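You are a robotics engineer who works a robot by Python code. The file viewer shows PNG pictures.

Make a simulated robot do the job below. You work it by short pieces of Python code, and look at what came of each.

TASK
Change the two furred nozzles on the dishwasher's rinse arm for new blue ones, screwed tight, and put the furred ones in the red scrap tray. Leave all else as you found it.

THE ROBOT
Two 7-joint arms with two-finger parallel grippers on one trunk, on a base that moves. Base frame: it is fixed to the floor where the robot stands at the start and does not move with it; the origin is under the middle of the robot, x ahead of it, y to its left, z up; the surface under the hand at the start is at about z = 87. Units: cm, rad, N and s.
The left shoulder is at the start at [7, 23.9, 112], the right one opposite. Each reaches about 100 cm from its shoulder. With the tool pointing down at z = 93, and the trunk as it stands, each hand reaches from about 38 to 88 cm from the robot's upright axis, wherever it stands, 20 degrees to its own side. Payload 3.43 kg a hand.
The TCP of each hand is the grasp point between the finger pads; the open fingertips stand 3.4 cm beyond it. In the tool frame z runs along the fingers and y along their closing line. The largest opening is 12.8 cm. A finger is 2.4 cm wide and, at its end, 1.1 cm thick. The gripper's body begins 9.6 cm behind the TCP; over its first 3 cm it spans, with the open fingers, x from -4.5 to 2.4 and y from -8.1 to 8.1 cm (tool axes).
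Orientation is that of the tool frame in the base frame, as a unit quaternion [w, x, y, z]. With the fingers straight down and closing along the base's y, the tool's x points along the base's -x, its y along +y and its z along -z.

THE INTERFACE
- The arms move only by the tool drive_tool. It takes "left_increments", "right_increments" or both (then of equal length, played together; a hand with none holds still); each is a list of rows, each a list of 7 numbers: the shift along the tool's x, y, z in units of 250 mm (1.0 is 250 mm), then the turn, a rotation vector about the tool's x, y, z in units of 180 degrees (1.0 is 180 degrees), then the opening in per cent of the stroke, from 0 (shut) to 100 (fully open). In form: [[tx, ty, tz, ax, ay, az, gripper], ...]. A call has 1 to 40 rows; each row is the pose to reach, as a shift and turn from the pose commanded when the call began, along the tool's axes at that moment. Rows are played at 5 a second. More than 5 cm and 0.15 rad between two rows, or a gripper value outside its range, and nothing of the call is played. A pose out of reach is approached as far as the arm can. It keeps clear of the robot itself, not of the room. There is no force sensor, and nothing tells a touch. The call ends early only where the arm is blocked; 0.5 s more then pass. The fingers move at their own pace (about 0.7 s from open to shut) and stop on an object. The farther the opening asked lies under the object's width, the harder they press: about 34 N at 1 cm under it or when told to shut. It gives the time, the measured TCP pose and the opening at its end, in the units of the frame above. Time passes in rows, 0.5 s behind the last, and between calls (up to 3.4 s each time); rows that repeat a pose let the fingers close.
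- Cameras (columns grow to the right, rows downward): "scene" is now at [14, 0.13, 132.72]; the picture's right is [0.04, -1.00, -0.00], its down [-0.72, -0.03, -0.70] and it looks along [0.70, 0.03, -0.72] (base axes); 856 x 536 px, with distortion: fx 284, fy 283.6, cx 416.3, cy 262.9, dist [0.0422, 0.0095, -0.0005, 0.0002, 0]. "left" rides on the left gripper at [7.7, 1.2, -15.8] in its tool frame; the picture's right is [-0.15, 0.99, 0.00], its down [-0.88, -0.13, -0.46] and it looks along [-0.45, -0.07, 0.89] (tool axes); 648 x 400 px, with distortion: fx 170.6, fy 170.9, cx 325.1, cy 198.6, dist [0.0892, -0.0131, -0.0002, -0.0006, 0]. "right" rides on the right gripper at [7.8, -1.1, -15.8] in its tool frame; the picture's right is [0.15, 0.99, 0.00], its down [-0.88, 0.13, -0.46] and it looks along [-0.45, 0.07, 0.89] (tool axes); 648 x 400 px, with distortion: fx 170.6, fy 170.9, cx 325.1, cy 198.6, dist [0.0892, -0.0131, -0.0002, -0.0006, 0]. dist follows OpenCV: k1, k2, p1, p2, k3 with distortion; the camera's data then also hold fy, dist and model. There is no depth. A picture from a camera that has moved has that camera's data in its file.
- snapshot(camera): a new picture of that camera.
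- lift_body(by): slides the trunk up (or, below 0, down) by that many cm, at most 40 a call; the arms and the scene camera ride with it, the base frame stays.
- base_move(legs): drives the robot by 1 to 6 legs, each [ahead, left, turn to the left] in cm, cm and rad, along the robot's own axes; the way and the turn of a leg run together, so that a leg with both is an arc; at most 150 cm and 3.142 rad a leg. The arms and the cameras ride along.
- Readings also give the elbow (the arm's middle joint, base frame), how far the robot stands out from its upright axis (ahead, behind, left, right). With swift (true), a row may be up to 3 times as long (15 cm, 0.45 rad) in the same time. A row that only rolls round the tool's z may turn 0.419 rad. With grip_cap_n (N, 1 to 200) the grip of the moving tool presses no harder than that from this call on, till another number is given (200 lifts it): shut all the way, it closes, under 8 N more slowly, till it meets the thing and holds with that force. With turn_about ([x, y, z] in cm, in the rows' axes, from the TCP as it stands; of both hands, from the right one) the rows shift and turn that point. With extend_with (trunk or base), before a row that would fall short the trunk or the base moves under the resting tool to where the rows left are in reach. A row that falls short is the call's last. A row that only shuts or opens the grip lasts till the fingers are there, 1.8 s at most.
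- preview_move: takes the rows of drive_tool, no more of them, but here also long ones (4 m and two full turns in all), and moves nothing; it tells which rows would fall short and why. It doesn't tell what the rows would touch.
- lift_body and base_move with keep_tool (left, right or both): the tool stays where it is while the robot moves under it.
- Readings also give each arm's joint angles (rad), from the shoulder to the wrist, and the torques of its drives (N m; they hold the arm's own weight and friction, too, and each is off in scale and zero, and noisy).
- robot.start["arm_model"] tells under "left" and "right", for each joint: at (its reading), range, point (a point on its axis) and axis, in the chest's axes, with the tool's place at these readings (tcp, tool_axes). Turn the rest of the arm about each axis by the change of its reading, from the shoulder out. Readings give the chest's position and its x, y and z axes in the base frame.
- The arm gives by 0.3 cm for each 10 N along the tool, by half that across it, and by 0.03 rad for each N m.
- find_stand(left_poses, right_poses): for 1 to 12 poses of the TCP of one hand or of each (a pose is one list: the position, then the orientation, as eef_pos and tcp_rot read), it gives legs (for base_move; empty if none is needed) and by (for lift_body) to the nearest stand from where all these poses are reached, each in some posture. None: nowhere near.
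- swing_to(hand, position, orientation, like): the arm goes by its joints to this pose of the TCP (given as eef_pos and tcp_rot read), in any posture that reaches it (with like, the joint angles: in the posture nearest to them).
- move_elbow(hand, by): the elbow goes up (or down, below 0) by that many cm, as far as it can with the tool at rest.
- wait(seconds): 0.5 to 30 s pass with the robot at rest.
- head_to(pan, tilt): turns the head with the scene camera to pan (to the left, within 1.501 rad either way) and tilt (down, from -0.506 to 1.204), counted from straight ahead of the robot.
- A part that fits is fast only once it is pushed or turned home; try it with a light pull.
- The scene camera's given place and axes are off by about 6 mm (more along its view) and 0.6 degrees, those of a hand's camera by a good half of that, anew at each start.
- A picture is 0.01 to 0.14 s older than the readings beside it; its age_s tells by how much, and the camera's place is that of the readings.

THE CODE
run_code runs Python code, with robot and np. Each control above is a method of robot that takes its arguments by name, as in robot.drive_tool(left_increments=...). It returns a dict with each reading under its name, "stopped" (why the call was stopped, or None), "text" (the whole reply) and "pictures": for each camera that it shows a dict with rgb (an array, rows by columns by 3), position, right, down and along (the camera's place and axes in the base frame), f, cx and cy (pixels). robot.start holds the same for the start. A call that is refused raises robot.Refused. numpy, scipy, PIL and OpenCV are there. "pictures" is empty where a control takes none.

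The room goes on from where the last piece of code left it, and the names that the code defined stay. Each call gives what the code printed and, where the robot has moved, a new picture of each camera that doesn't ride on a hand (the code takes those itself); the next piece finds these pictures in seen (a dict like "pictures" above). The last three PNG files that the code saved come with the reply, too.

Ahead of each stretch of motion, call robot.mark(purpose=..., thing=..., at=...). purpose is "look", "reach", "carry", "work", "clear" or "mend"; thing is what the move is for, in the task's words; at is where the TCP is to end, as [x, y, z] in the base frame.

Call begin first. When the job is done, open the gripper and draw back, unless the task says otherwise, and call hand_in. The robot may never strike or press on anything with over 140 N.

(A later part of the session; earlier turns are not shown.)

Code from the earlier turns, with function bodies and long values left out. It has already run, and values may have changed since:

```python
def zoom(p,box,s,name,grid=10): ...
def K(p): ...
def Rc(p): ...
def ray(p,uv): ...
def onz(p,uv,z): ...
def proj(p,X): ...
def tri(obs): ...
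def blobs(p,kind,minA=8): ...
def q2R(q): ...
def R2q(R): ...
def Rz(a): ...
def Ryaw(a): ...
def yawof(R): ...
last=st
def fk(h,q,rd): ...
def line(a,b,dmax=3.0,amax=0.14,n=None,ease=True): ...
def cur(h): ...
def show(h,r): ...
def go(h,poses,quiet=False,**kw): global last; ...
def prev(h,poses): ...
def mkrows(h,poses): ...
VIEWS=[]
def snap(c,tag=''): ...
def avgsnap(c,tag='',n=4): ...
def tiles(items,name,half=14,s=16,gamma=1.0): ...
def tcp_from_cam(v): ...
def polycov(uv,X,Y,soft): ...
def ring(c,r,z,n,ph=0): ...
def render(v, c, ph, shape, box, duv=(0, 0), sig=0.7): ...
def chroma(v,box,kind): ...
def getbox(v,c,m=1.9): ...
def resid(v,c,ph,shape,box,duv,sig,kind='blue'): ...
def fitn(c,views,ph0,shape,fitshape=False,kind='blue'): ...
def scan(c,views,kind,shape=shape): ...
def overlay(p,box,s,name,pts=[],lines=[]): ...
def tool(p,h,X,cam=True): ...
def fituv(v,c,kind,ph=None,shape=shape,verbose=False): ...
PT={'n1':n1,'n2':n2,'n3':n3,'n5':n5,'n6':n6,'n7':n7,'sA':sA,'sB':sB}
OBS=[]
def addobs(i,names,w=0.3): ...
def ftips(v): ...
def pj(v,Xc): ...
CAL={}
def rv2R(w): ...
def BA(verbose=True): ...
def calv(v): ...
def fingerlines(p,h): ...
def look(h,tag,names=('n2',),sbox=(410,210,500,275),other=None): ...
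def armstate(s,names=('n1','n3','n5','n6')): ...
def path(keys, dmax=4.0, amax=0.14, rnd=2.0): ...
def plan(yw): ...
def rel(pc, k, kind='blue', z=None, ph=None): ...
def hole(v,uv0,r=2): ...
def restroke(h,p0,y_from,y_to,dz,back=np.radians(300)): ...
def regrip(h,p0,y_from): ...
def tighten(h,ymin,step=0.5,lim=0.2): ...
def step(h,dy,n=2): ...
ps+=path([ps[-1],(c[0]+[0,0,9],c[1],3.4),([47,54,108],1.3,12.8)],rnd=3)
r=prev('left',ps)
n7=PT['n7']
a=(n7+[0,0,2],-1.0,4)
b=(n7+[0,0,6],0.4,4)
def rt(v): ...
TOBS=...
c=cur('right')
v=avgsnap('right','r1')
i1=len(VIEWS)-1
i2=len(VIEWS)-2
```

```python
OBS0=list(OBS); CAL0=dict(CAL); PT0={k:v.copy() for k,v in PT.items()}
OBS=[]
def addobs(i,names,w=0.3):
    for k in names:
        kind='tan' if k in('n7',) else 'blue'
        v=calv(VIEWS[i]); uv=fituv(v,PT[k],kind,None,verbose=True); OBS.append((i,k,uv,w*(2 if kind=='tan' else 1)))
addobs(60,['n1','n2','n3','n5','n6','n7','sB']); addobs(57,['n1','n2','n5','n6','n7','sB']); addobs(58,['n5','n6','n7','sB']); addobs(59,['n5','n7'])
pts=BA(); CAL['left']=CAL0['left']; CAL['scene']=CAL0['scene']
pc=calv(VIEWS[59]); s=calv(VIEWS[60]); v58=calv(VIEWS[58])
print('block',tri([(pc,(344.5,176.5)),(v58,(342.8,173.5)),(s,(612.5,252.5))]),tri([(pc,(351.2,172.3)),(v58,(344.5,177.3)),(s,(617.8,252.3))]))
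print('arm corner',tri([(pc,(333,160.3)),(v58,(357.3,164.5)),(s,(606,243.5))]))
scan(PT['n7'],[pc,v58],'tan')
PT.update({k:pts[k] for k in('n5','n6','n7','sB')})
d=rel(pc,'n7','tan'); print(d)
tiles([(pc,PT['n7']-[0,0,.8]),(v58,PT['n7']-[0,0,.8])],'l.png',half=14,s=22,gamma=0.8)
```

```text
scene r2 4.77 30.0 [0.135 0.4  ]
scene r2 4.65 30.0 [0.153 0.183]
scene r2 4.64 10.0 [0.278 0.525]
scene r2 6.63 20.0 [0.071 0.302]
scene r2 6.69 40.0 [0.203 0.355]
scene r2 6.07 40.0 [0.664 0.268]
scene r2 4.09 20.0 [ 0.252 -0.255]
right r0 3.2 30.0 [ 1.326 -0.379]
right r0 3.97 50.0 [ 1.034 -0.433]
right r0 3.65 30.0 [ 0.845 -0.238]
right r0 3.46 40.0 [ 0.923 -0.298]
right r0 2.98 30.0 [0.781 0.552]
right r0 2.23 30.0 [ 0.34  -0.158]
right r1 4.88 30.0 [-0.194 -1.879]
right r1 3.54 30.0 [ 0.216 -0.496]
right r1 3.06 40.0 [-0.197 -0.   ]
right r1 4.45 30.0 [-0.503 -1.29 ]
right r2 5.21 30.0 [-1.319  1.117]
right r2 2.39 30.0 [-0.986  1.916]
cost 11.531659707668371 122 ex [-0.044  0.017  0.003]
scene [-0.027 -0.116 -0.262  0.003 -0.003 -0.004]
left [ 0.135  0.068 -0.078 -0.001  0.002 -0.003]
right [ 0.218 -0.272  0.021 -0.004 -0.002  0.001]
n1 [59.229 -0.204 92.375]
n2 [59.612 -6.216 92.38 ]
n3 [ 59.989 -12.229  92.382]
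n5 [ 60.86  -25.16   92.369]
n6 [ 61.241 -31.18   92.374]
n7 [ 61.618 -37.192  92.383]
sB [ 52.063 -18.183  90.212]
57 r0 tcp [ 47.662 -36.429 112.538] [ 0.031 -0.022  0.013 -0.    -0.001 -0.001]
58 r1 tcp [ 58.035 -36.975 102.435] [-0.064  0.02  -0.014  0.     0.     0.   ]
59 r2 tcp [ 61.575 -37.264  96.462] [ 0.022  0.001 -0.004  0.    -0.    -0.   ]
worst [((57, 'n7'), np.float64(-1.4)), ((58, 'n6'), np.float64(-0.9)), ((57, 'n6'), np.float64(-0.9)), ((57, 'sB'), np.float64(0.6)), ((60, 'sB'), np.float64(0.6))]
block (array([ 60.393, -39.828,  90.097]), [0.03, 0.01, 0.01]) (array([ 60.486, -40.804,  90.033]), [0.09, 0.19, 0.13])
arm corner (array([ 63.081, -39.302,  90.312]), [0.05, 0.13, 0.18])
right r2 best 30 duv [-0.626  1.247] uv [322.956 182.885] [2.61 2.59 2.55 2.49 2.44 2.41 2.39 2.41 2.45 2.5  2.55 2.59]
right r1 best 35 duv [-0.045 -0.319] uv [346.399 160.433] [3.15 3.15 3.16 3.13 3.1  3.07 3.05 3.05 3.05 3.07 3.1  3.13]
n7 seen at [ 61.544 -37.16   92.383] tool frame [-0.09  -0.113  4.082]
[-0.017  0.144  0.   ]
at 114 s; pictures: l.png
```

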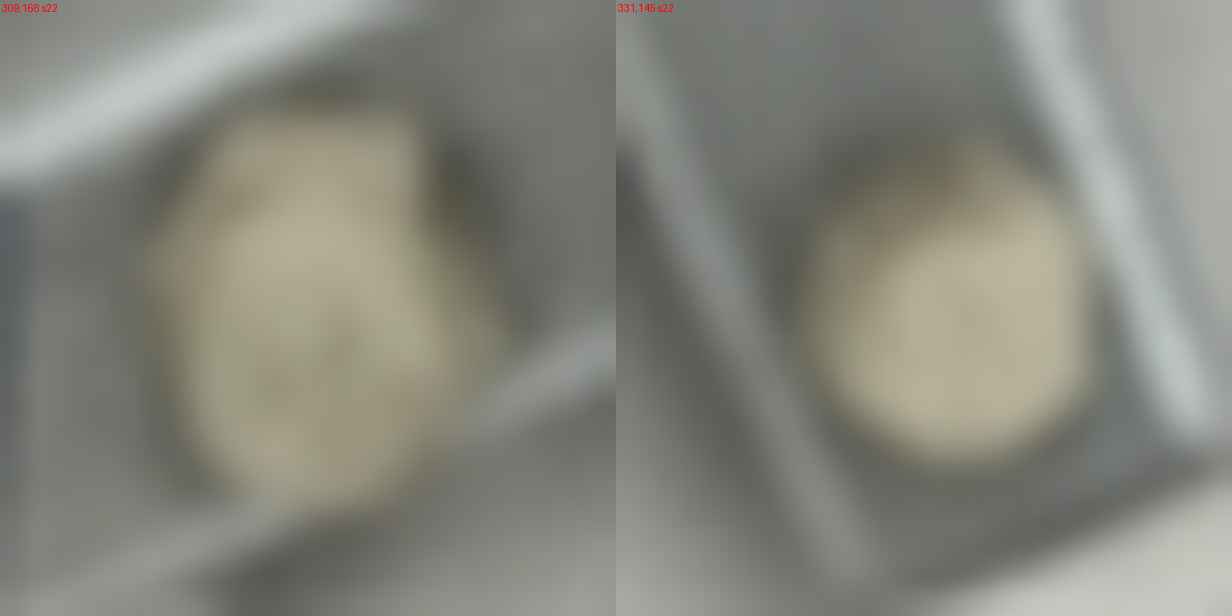

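```python
c=cur('right'); tgt=c[0]+[0.01,0.1,0]; tgt[2]=94.22
ps=line(c,(tgt,-3.61,3.2),n=3)+[(tgt,-3.61,3.2),(tgt,-3.61,0)]
go('right',ps)
SB=(555,215,645,290)
pc,s=look('right','r3',('n6','n7'),sbox=SB)
d=rel(pc,'n7','tan'); print(d); print(armstate(s))
```

```text
t=115.7 right pos [ 61.8  -37.11  94.38] err [0.19 0.09 0.16] yaw -3.610 roterr [-0.005 -0.003  0.002] open 1.72 stopped None
   q [1.904, 0.937, -1.894, 1.688, -1.389, 1.497, 1.178] tau [22.51, -5.81, 8.14, -2.03, 0.09, -0.07, 0.12] elbow [33.64, -56.61, 120.1]
view 61 tcp cam [ 61.795 -37.177  94.239]
n7 seen at [ 61.689 -37.195  92.383] tool frame [-0.102  0.054  1.856]
[-0.116 -0.002  0.   ]
{'n1': array([-0.03,  0.4 ]), 'n3': array([-0.03,  0.51]), 'n5': array([0.63, 0.48]), 'n6': array([0.6 , 0.38])}
at 116 s; pictures: scene, l.png, a.png
```

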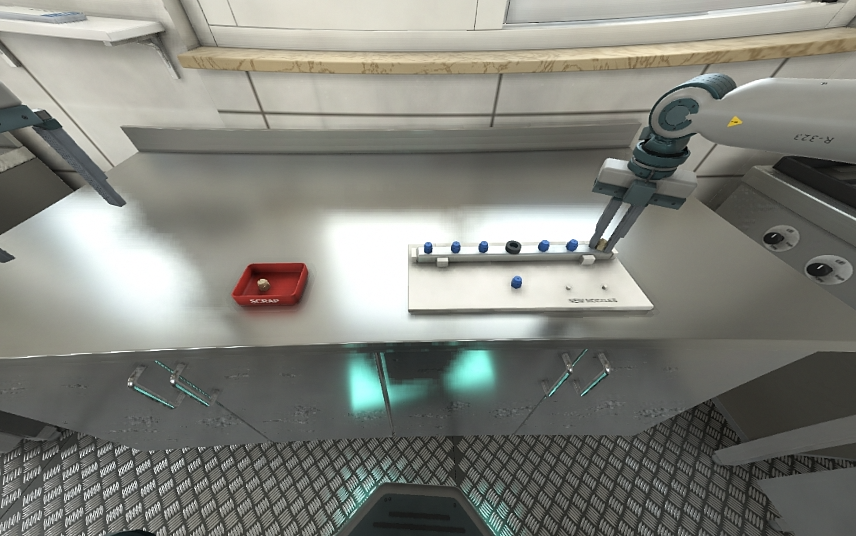

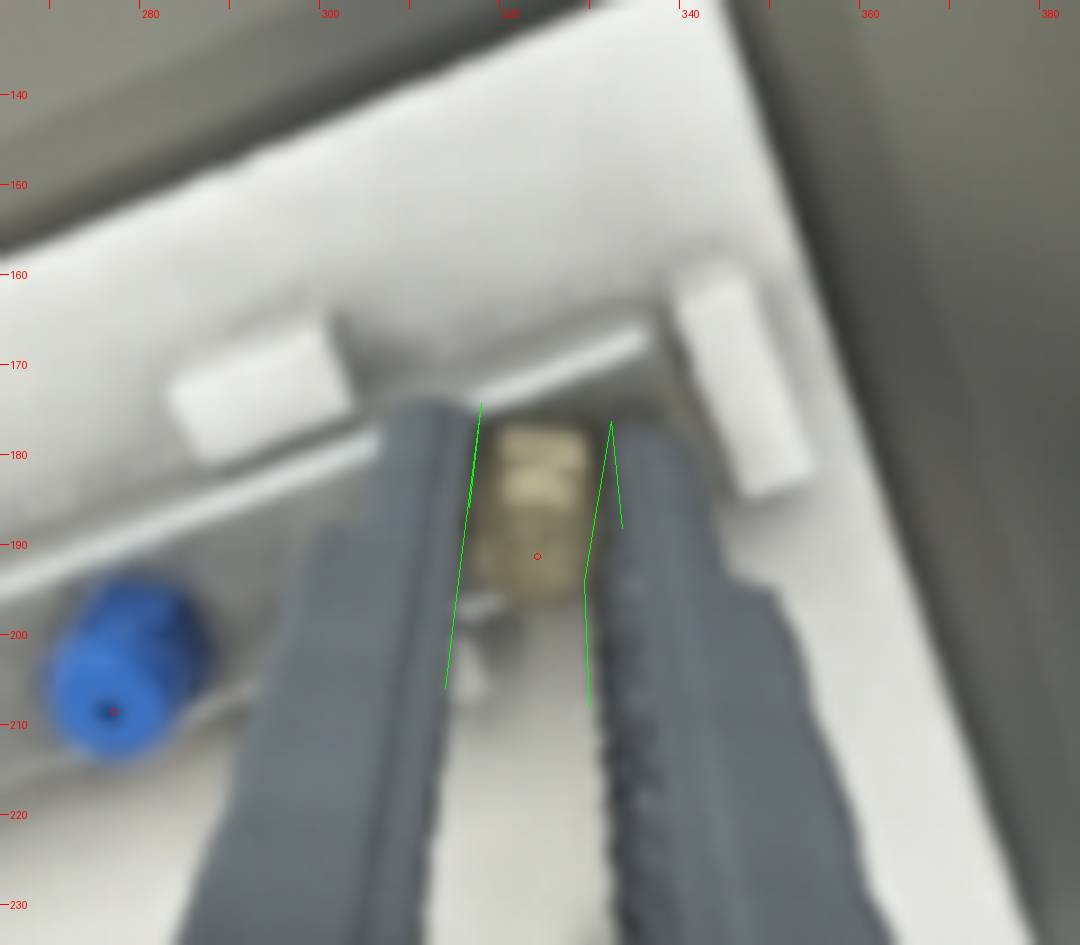

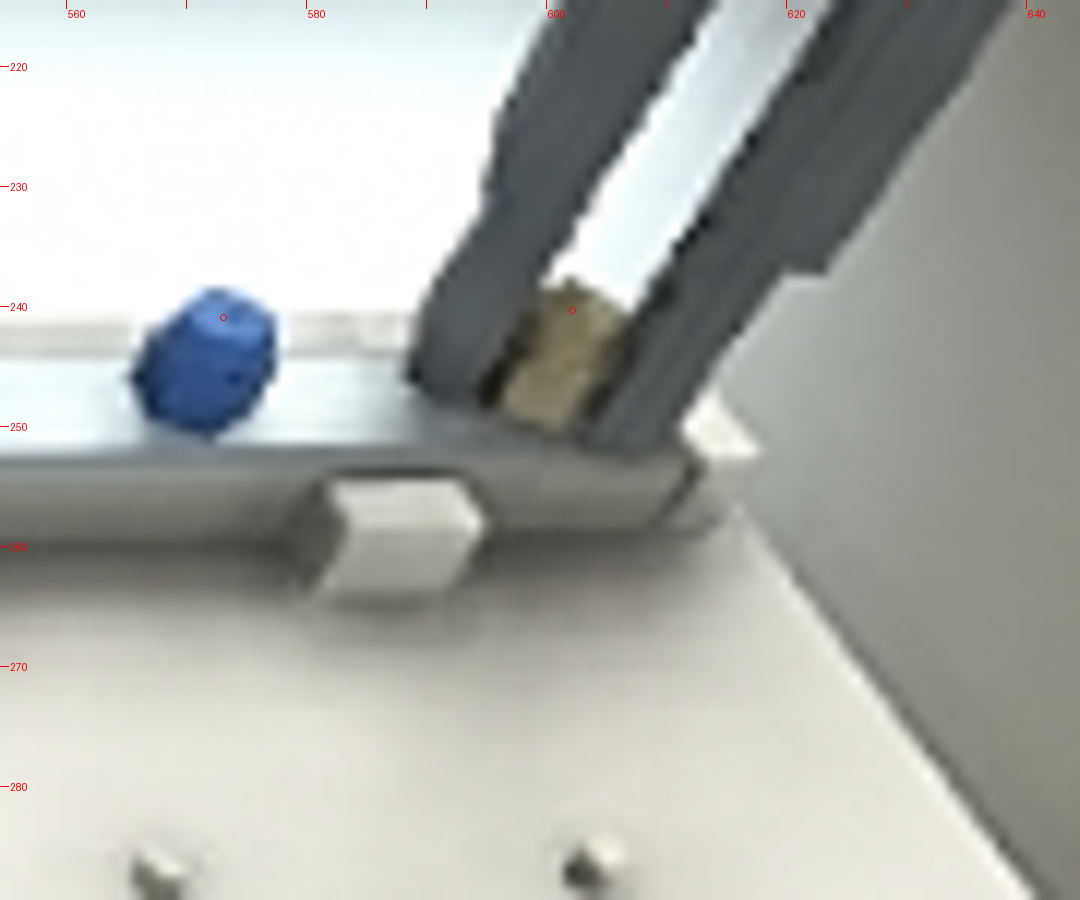

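```python
robot.mark(purpose='work',thing='right furred nozzle',at=[61.65,-37.2,94.6])
c=cur('right'); xt=lambda y: Ryaw(y)[:,0]
ps=line(c,(c[0]+[0,0,0.01],c[1]+0.4,0),n=4); ps+=line(ps[-1],(c[0]+[0,0,0.1],0.4,0),amax=0.25)
ps=[(p+0.08*(xt(y)-xt(c[1])),y,g) for p,y,g in ps]
go('right',ps)
v=avgsnap('right','r4')
assert 1.6<last['right_opening']<1.9
YR=0.4-np.radians(300)
p0=c[0]-0.08*xt(c[1])+[0,0,0.1]; c=cur('right')
ps=[(c[0],c[1],3.3)]; ps+=line(ps[-1],(p0,YR,3.3),amax=0.38)
go('right',ps)
pc,s=look('right','r5',('n6','n7'),sbox=SB)
d=rel(pc,'n7','tan',z=92.45); print(d); print(armstate(s))
tiles([(x,(324,187)) for x in (VIEWS[61],v,pc)],'r.png',half=14,s=15,gamma=0.7)
```

```text
t=120.2 right pos [ 61.5  -37.3   94.36] err [ 0.035 -0.105  0.04 ] yaw 0.400 roterr [ 0.    -0.002 -0.001] open 1.71 stopped None
   q [1.778, 0.96, -1.712, 1.689, -1.452, 1.581, -2.819] tau [22.74, -3.63, 7.81, -1.26, -0.09, 0.54, 0.08] elbow [33.86, -57.23, 117.42]
t=124.2 right pos [ 61.56 -37.16  94.43] err [0.021 0.004 0.11 ] yaw -4.836 roterr [-0.003  0.     0.002] open 3.32 stopped None
   q [1.946, 0.93, -1.953, 1.691, -1.363, 1.468, 2.402] tau [23.01, -6.08, 7.79, -1.62, 0.17, 0.06, 0.18] elbow [33.58, -56.6, 121.23]
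view 64 tcp cam [ 61.429 -37.114  94.346]
n7 seen at [ 61.46  -37.183  92.45 ] tool frame [ 0.054 -0.04   1.896]
[ 0.033 -0.059  0.   ]
{'n1': array([0.16, 0.45]), 'n3': array([0.27, 0.53]), 'n5': array([0.86, 0.47]), 'n6': array([0.75, 0.45])}
at 124 s; pictures: scene, l.png, a.png, r.png
```

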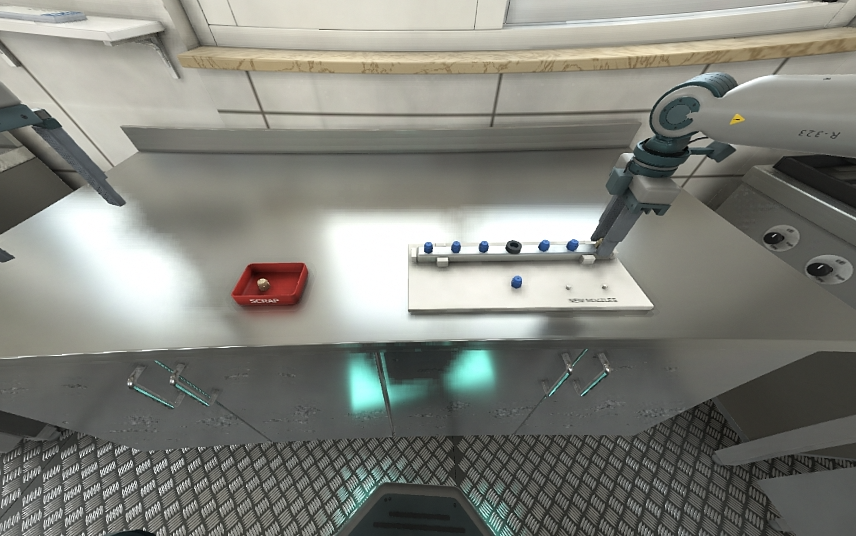

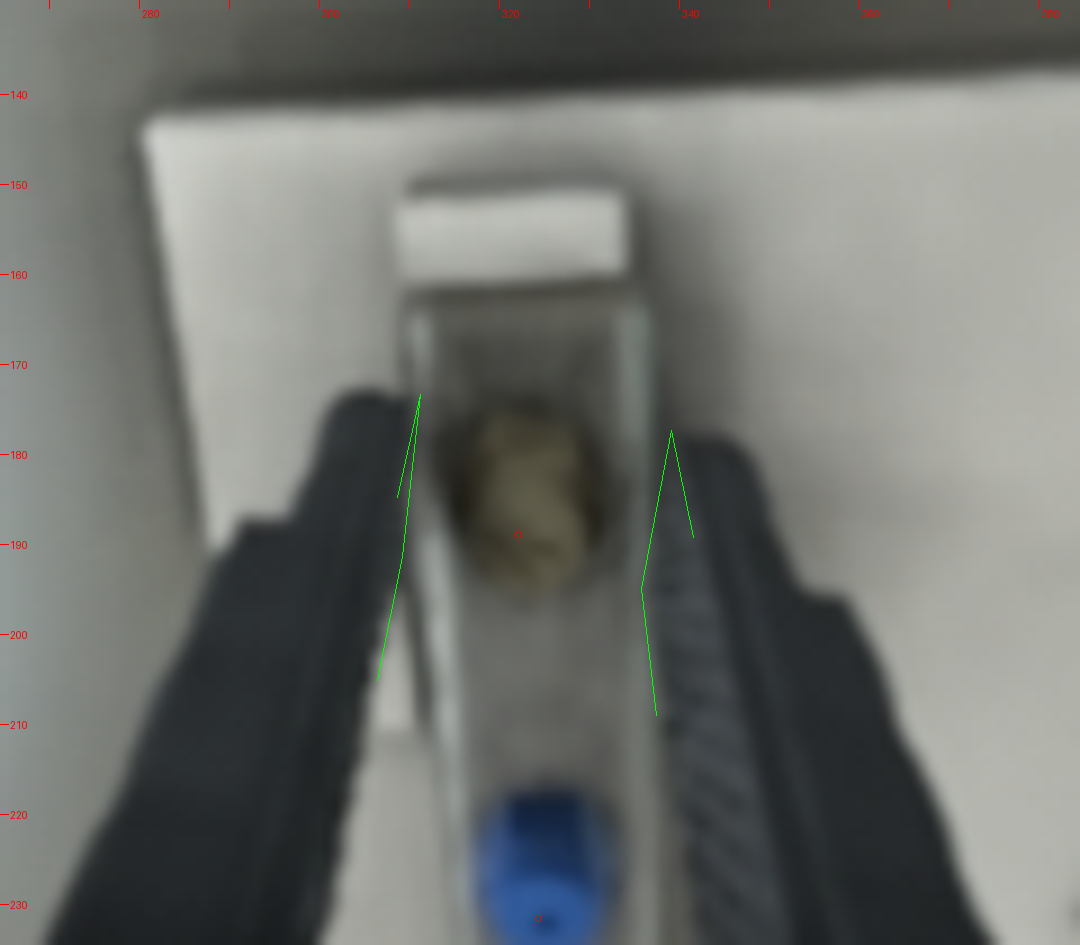

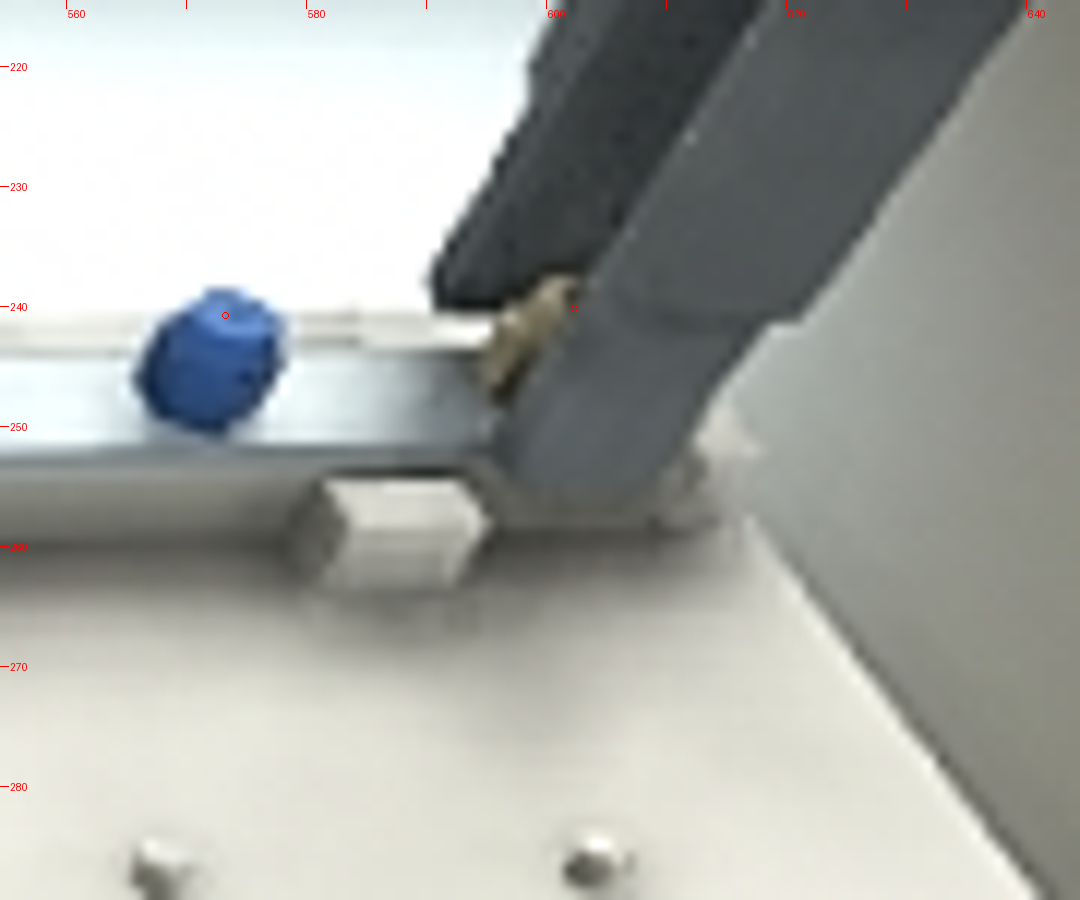

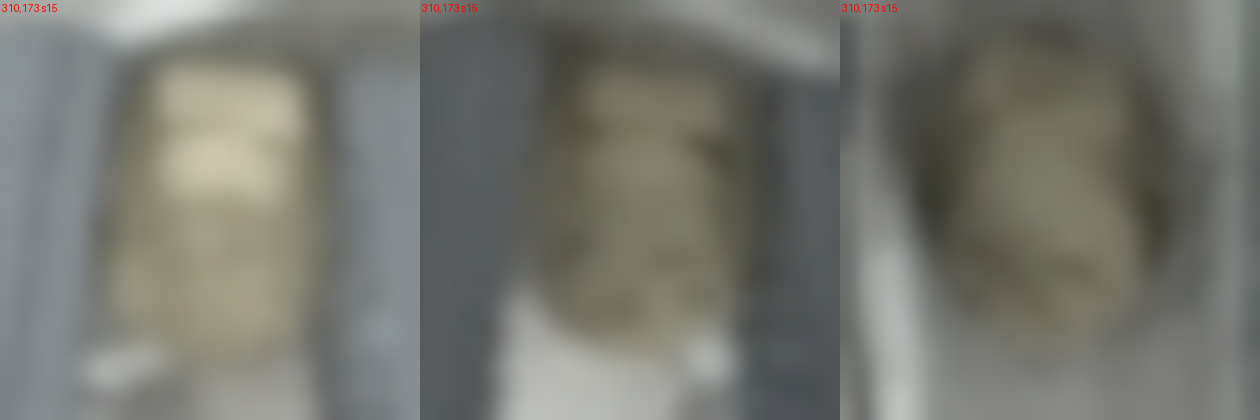

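```python
c=cur('right'); p0=c[0]+[0.01,-0.04,-0.02]
ps=[(p0,YR,0)]; ps+=line(ps[-1],(p0+[0,0,0.11],0.4,0),amax=0.27)
go('right',ps); assert 1.6<last['right_opening']<1.9
v=avgsnap('right','r6')
regrip('right',p0+[0,0,0.08],YR); assert 1.6<last['right_opening']<1.9
c=cur('right'); go('right',line(c,(c[0]+[0,0,0.11],0.4,0),amax=0.27))
pc,s=look('right','r7',('n6','n7'),sbox=SB); print(armstate(s))
d=rel(pc,'n7','tan',z=92.65)
tiles([(x,(324,187)) for x in (v,pc)],'r.png',half=14,s=15,gamma=0.7)
```

```text
t=129.3 right pos [ 61.7  -37.04  94.6 ] err [0.151 0.164 0.19 ] yaw 0.400 roterr [ 0.001 -0.004  0.005] open 1.73 stopped None
   q [1.794, 0.956, -1.719, 1.689, -1.443, 1.583, -2.82] tau [20.95, -4.19, 7.19, -1.15, 0.4, 0.69, -0.02] elbow [33.94, -57.04, 117.44]
t=134.0 right pos [ 61.52 -37.1   94.6 ] err [-0.029  0.104  0.22 ] yaw -4.836 roterr [-0.006 -0.002  0.002] open 1.73 stopped None
   q [1.953, 0.929, -1.965, 1.691, -1.361, 1.463, 2.398] tau [22.1, -6.46, 7.32, -1.33, 0.35, 0.2, 0.05] elbow [33.58, -56.49, 121.15]
t=138.7 right pos [ 61.46 -37.02  94.63] err [-0.089  0.184  0.14 ] yaw 0.400 roterr [-0.004 -0.001 -0.001] open 1.73 stopped None
   q [1.801, 0.953, -1.73, 1.689, -1.44, 1.585, -2.813] tau [20.89, -5.36, 7.42, -0.34, 0.46, -0.1, 0.13] elbow [33.89, -57.08, 117.6]
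view 67 tcp cam [ 61.484 -37.164  94.711]
{'n1': array([-0.33,  0.42]), 'n3': array([-0.16,  0.64]), 'n5': array([0.5 , 0.69]), 'n6': array([0.48, 0.7 ])}
n7 seen at [ 61.525 -37.082  92.65 ] tool frame [-0.082  0.068  2.06 ]
at 139 s; pictures: scene, l.png, a.png, r.png
```

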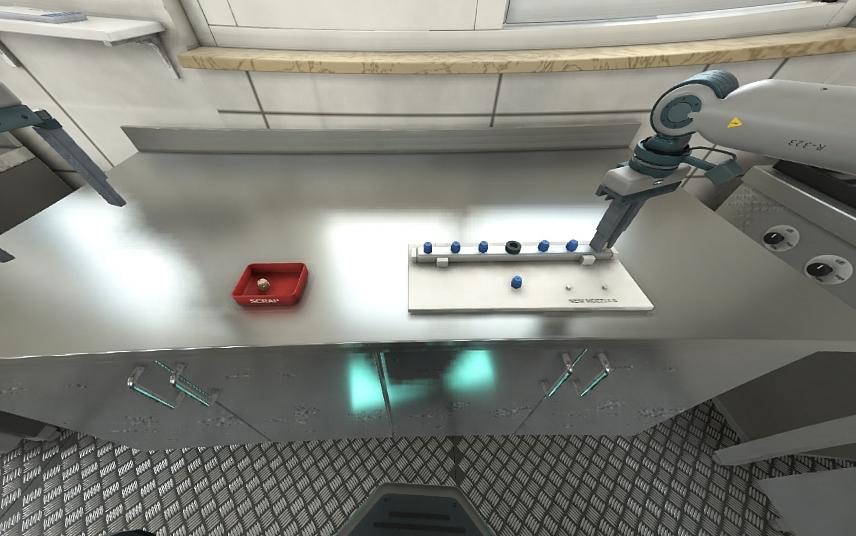

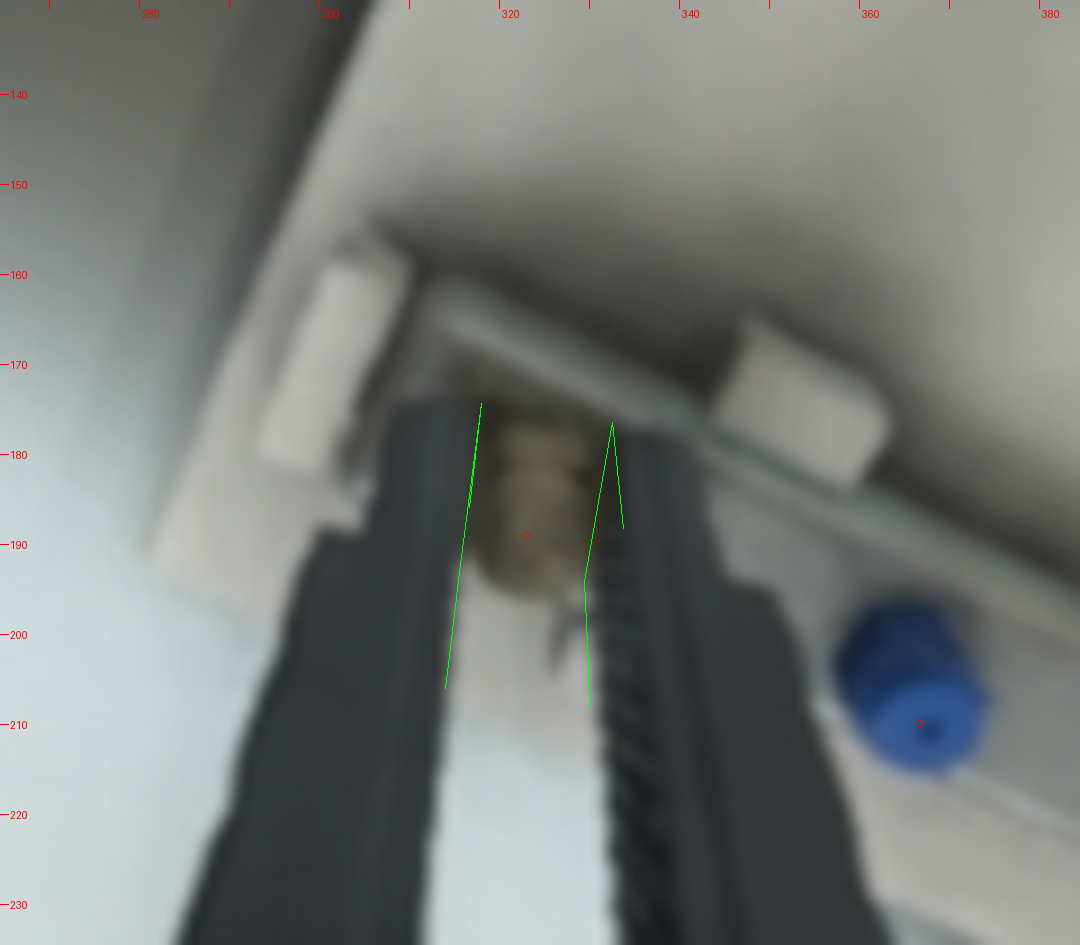

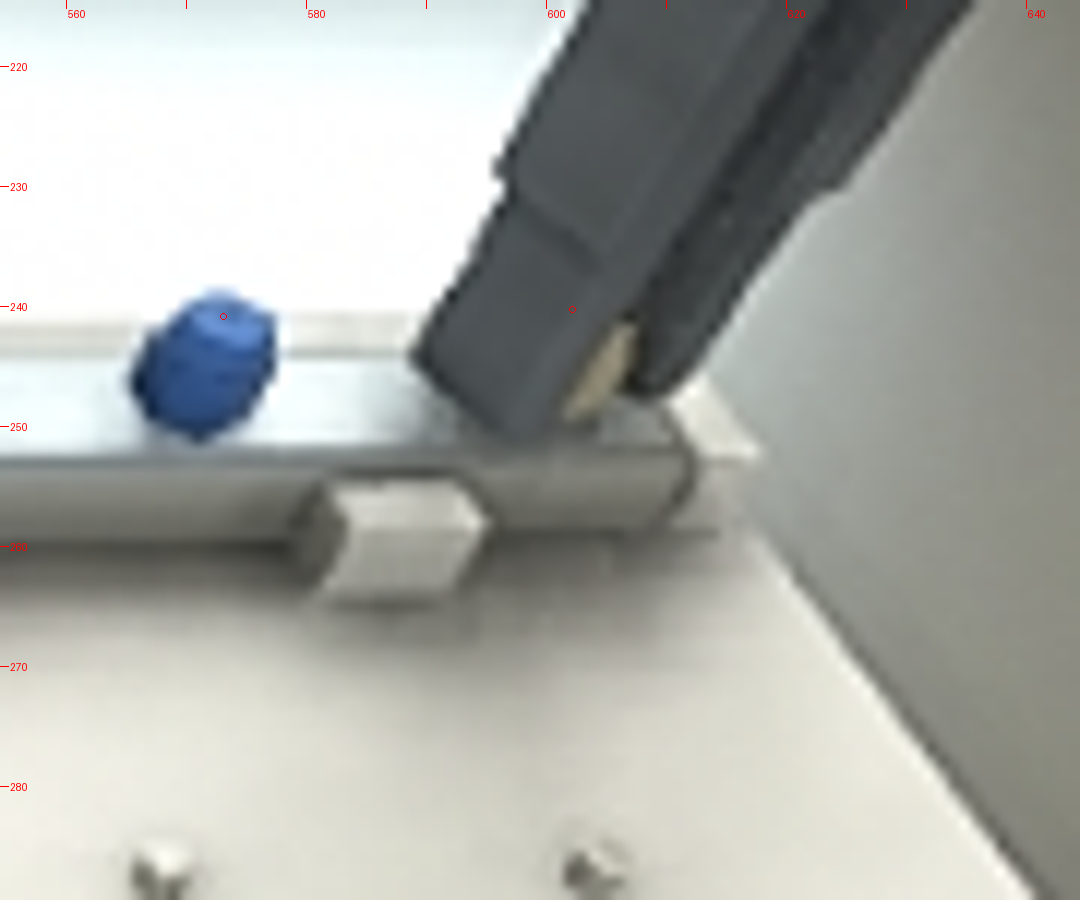

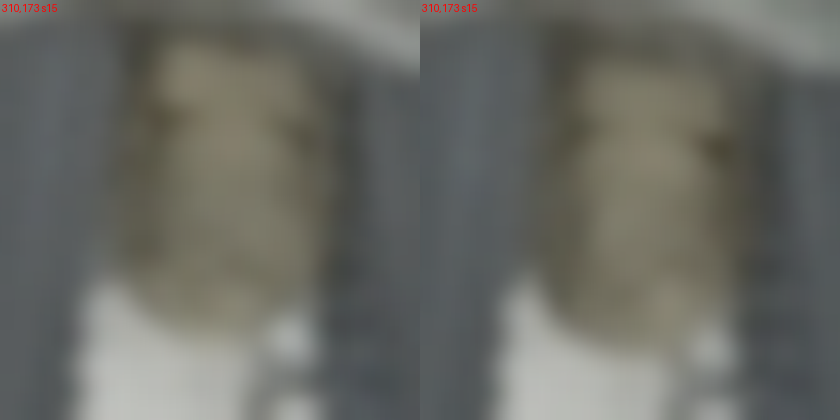

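```python
c=cur('right'); regrip('right',c[0]+[0,-0.03,0.0],YR); assert 1.6<last['right_opening']<1.9
c=cur('right'); ps=line(c,(c[0]+[0,0,0.18],0.4,0),amax=0.27); ps+=line(ps[-1],(ps[-1][0]+[0,0,0.55],0.4,0),n=2)
go('right',ps)
pc,s=look('right','r8',('n6','n7'),sbox=SB); print(armstate(s))
d=rel(pc,'n6')
```

```text
t=143.0 right pos [ 61.5  -36.97  94.59] err [-0.049  0.264  0.1  ] yaw -4.836 roterr [-0.003 -0.003 -0.001] open 1.74 stopped None
   q [1.953, 0.929, -1.96, 1.691, -1.363, 1.466, 2.403] tau [21.78, -6.63, 7.81, -2.28, 0.02, 0.14, 0.06] elbow [33.65, -56.31, 120.97]
t=148.1 right pos [ 61.42 -37.13  95.24] err [-0.129  0.104  0.02 ] yaw 0.400 roterr [-0.004 -0.003  0.003] open 1.73 stopped None
   q [1.808, 0.956, -1.724, 1.693, -1.436, 1.59, -2.815] tau [23.02, -4.4, 8.67, -2.3, 0.17, 0.21, -0.01] elbow [33.74, -57.19, 117.85]
view 69 tcp cam [ 61.432 -37.146  95.323]
{'n1': array([-0.15,  0.35]), 'n3': array([0.01, 0.62]), 'n5': array([0.63, 0.62]), 'n6': array([0.71, 0.76])}
n6 seen at [ 61.278 -31.101  92.374] tool frame [-2.229  5.629  2.931]
at 148 s; pictures: scene, l.png, a.png
```

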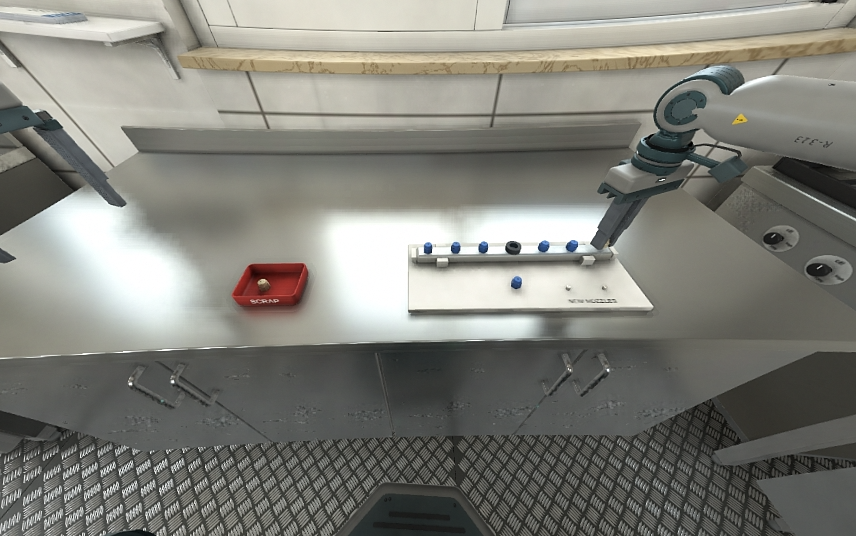

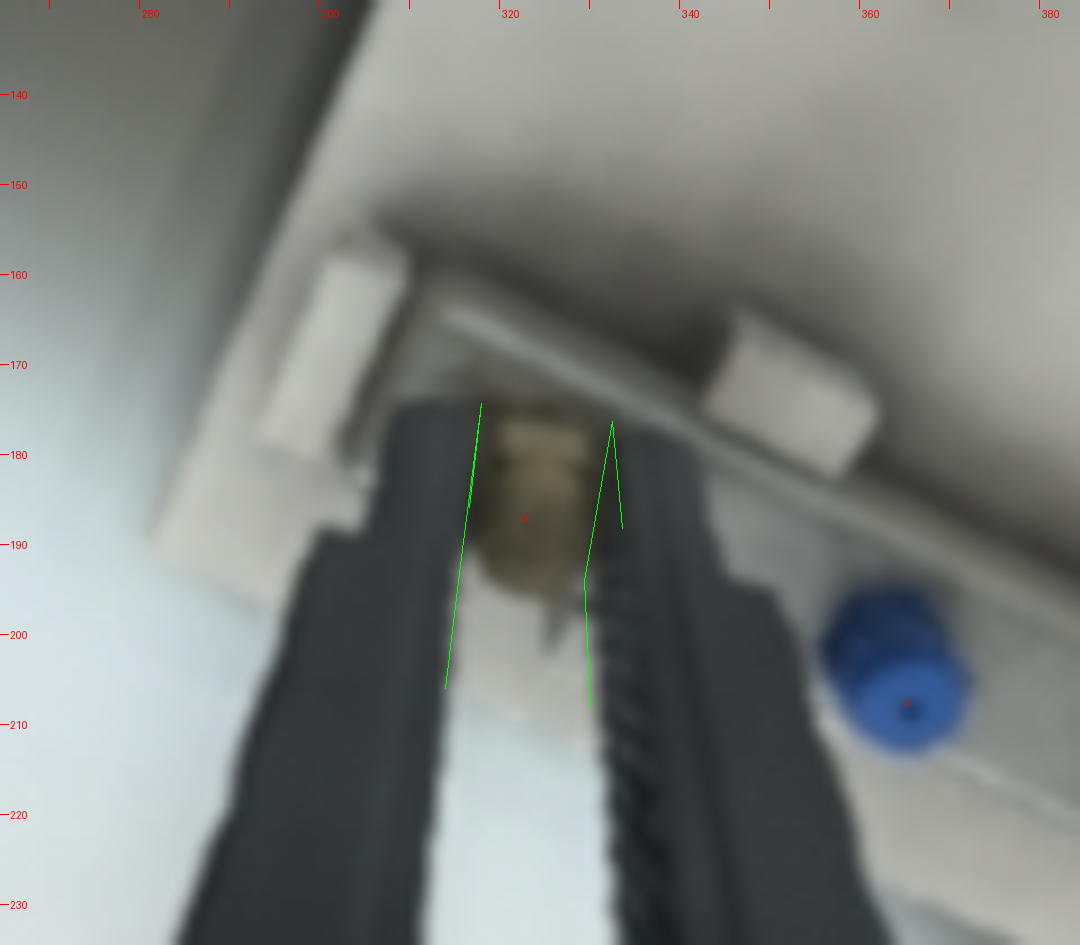

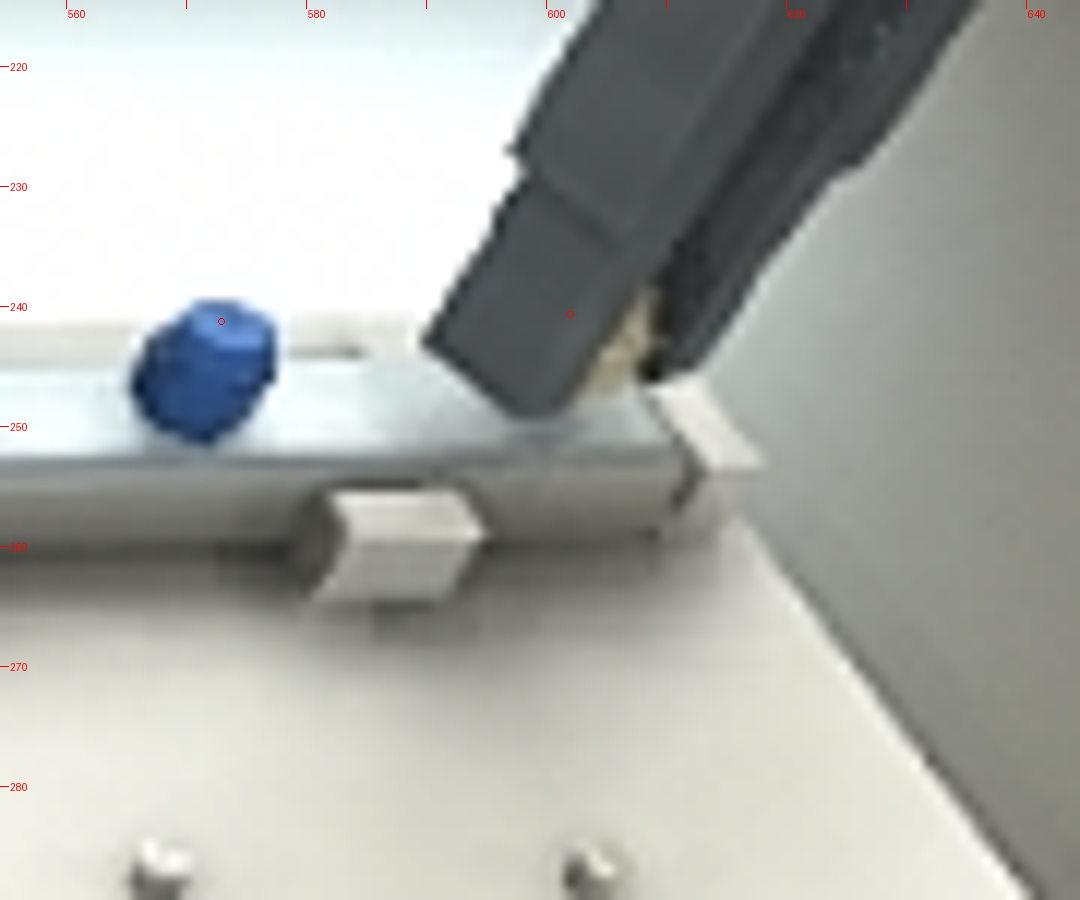

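```python
scan(PT['sB'],[calv(VIEWS[i]) for i in (34,58,60,70)],'blue')
c=cur('right')
ps=line(c,(c[0]+[0,0,1.2],c[1],0),n=2)
ps+=path([ps[-1],(c[0]+[0,0,5.5],0.4,0),([50.4,28.6,99],1.0,0),([50.4,28.6,91.45],1.05,0)],rnd=2.5)
print(len(ps)); r=prev('right',ps)
if 'every row' in r['text']:
    robot.mark(purpose='carry',thing='furred nozzle to the red scrap tray',at=[50.4,28.6,91.5])
    go('right',ps)
    p=avgsnap('right','tray'); zoom(p,(220,100,430,260),5,'l.png')
    s=avgsnap('scene','tray'); zoom(s,(220,240,320,320),10,'r.png')
```

```text
left p2 best 15 duv [-0.965 -0.714] uv [332.155 208.459] [8.8  8.66 8.56 8.55 8.61 8.73 8.84 8.94 9.01 9.04 9.01 8.93]
right r1 best 25 duv [ 0.636 -0.001] uv [214.727  31.776] [5.25 5.12 4.94 4.75 4.59 4.5  4.51 4.67 4.87 5.09 5.25 5.3 ]
scene r2 best 15 duv [0.425 0.184] uv [517.484 278.317] [4.5  4.39 4.11 3.98 4.01 4.09 4.21 4.34 4.45 4.52 4.55 4.55]
scene r8 best 15 duv [0.445 0.287] uv [517.382 278.677] [4.23 4.09 3.86 3.77 3.81 3.92 4.04 4.15 4.24 4.29 4.32 4.29]
24
every row is in reach
t=154.1 right pos [50.35 28.57 91.48] err [-0.05 -0.03  0.03] yaw 1.050 roterr [-0.001  0.002 -0.003] open 1.73 stopped None
   q [1.716, -0.377, -1.662, 1.162, -1.393, 1.492, -2.662] tau [24.84, 1.68, 7.47, -1.45, 0.34, 0.2, 0.04] elbow [45.17, -5.09, 117.14]
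at 154 s; pictures: scene, l.png, r.png
```

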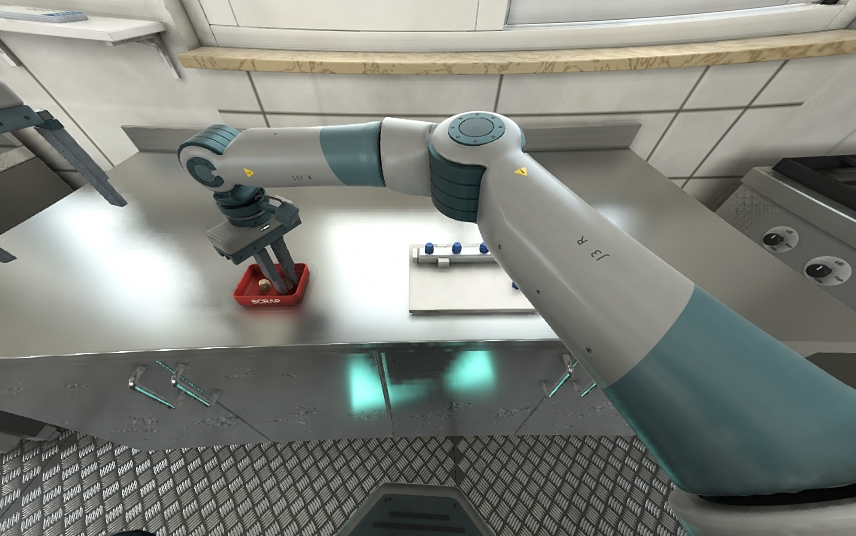

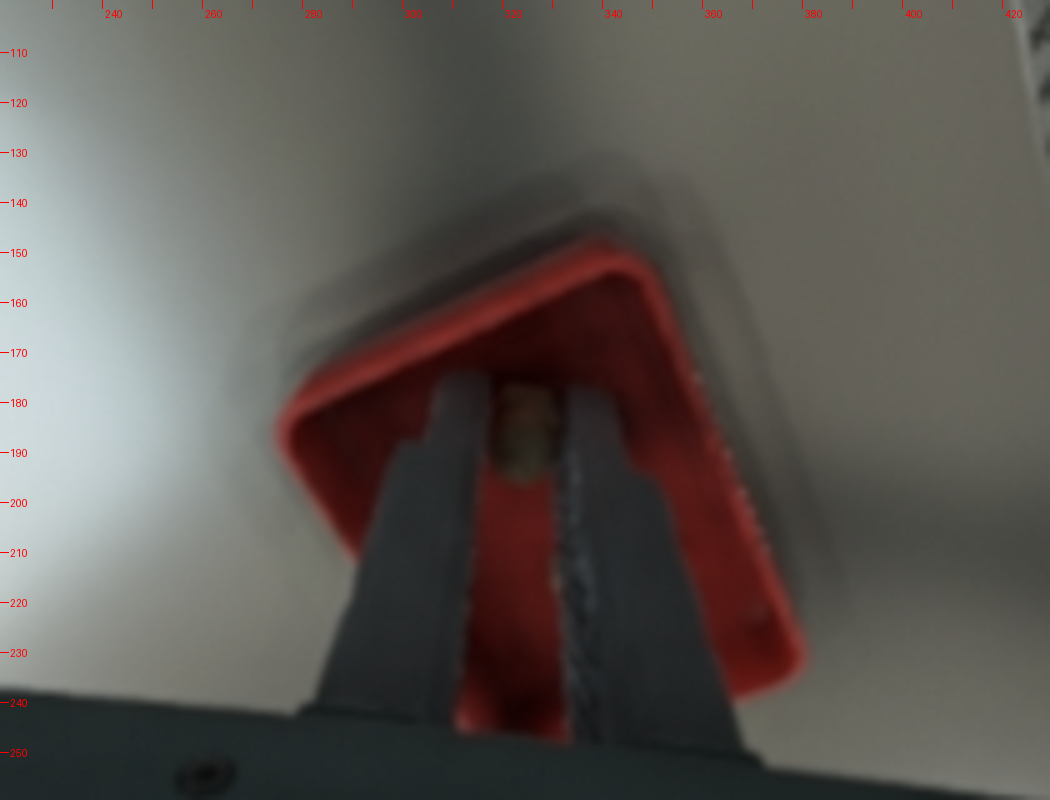

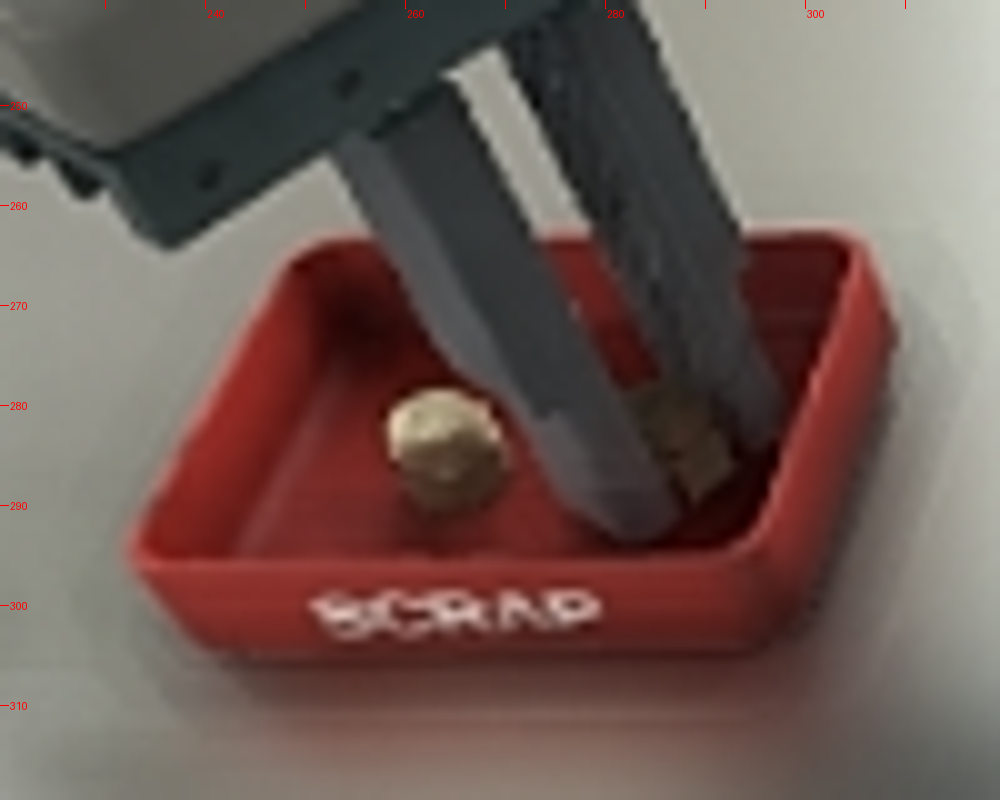

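```python
c=cur('right'); sBp=PT['sB']
robot.mark(purpose='clear',thing='furred nozzle in the red scrap tray',at=[50.4,28.6,91.5])
go('right',[(c[0],c[1],3.1)],quiet=True)
robot.mark(purpose='reach',thing='new blue nozzle',at=[52.05,-18.2,92.1])
ps=path([cur('right'),(c[0]+[0,0,7.5],1.0,3.1),([sBp[0],sBp[1],99],0.3,3.6),([sBp[0]-0.03,sBp[1]-0.05,95.0],0.28,3.6)],rnd=2.5)
go('right',ps)
pc,s=look('right','q1',('sB',),sbox=(470,235,560,310))
d=rel(pc,'sB'); print(d); scan(PT['sB'],[pc],'blue')
zoom(s,(220,240,320,320),8,'r.png')
```

```text
t=158.8 right pos [ 52.09 -18.17  95.04] err [0.057 0.063 0.04 ] yaw 0.280 roterr [0.    0.    0.003] open 3.62 stopped None
   q [1.833, 0.728, -1.71, 2.063, -1.386, 1.51, -2.108] tau [22.64, -2.85, 8.05, -1.52, 0.12, -0.07, 0.1] elbow [40.27, -50.07, 120.4]
view 73 tcp cam [ 51.935 -18.111  95.093]
sB seen at [ 51.93  -18.214  90.212] tool frame [ 0.018 -0.093  4.88 ]
[ 0.008 -0.094  0.   ]
right q1 best 25 duv [ 0.196 -0.979] uv [323.275 179.769] [2.92 2.86 2.78 2.7  2.64 2.62 2.64 2.71 2.8  2.88 2.94 2.96]
at 159 s; pictures: scene, l.png, a.png, r.png
```

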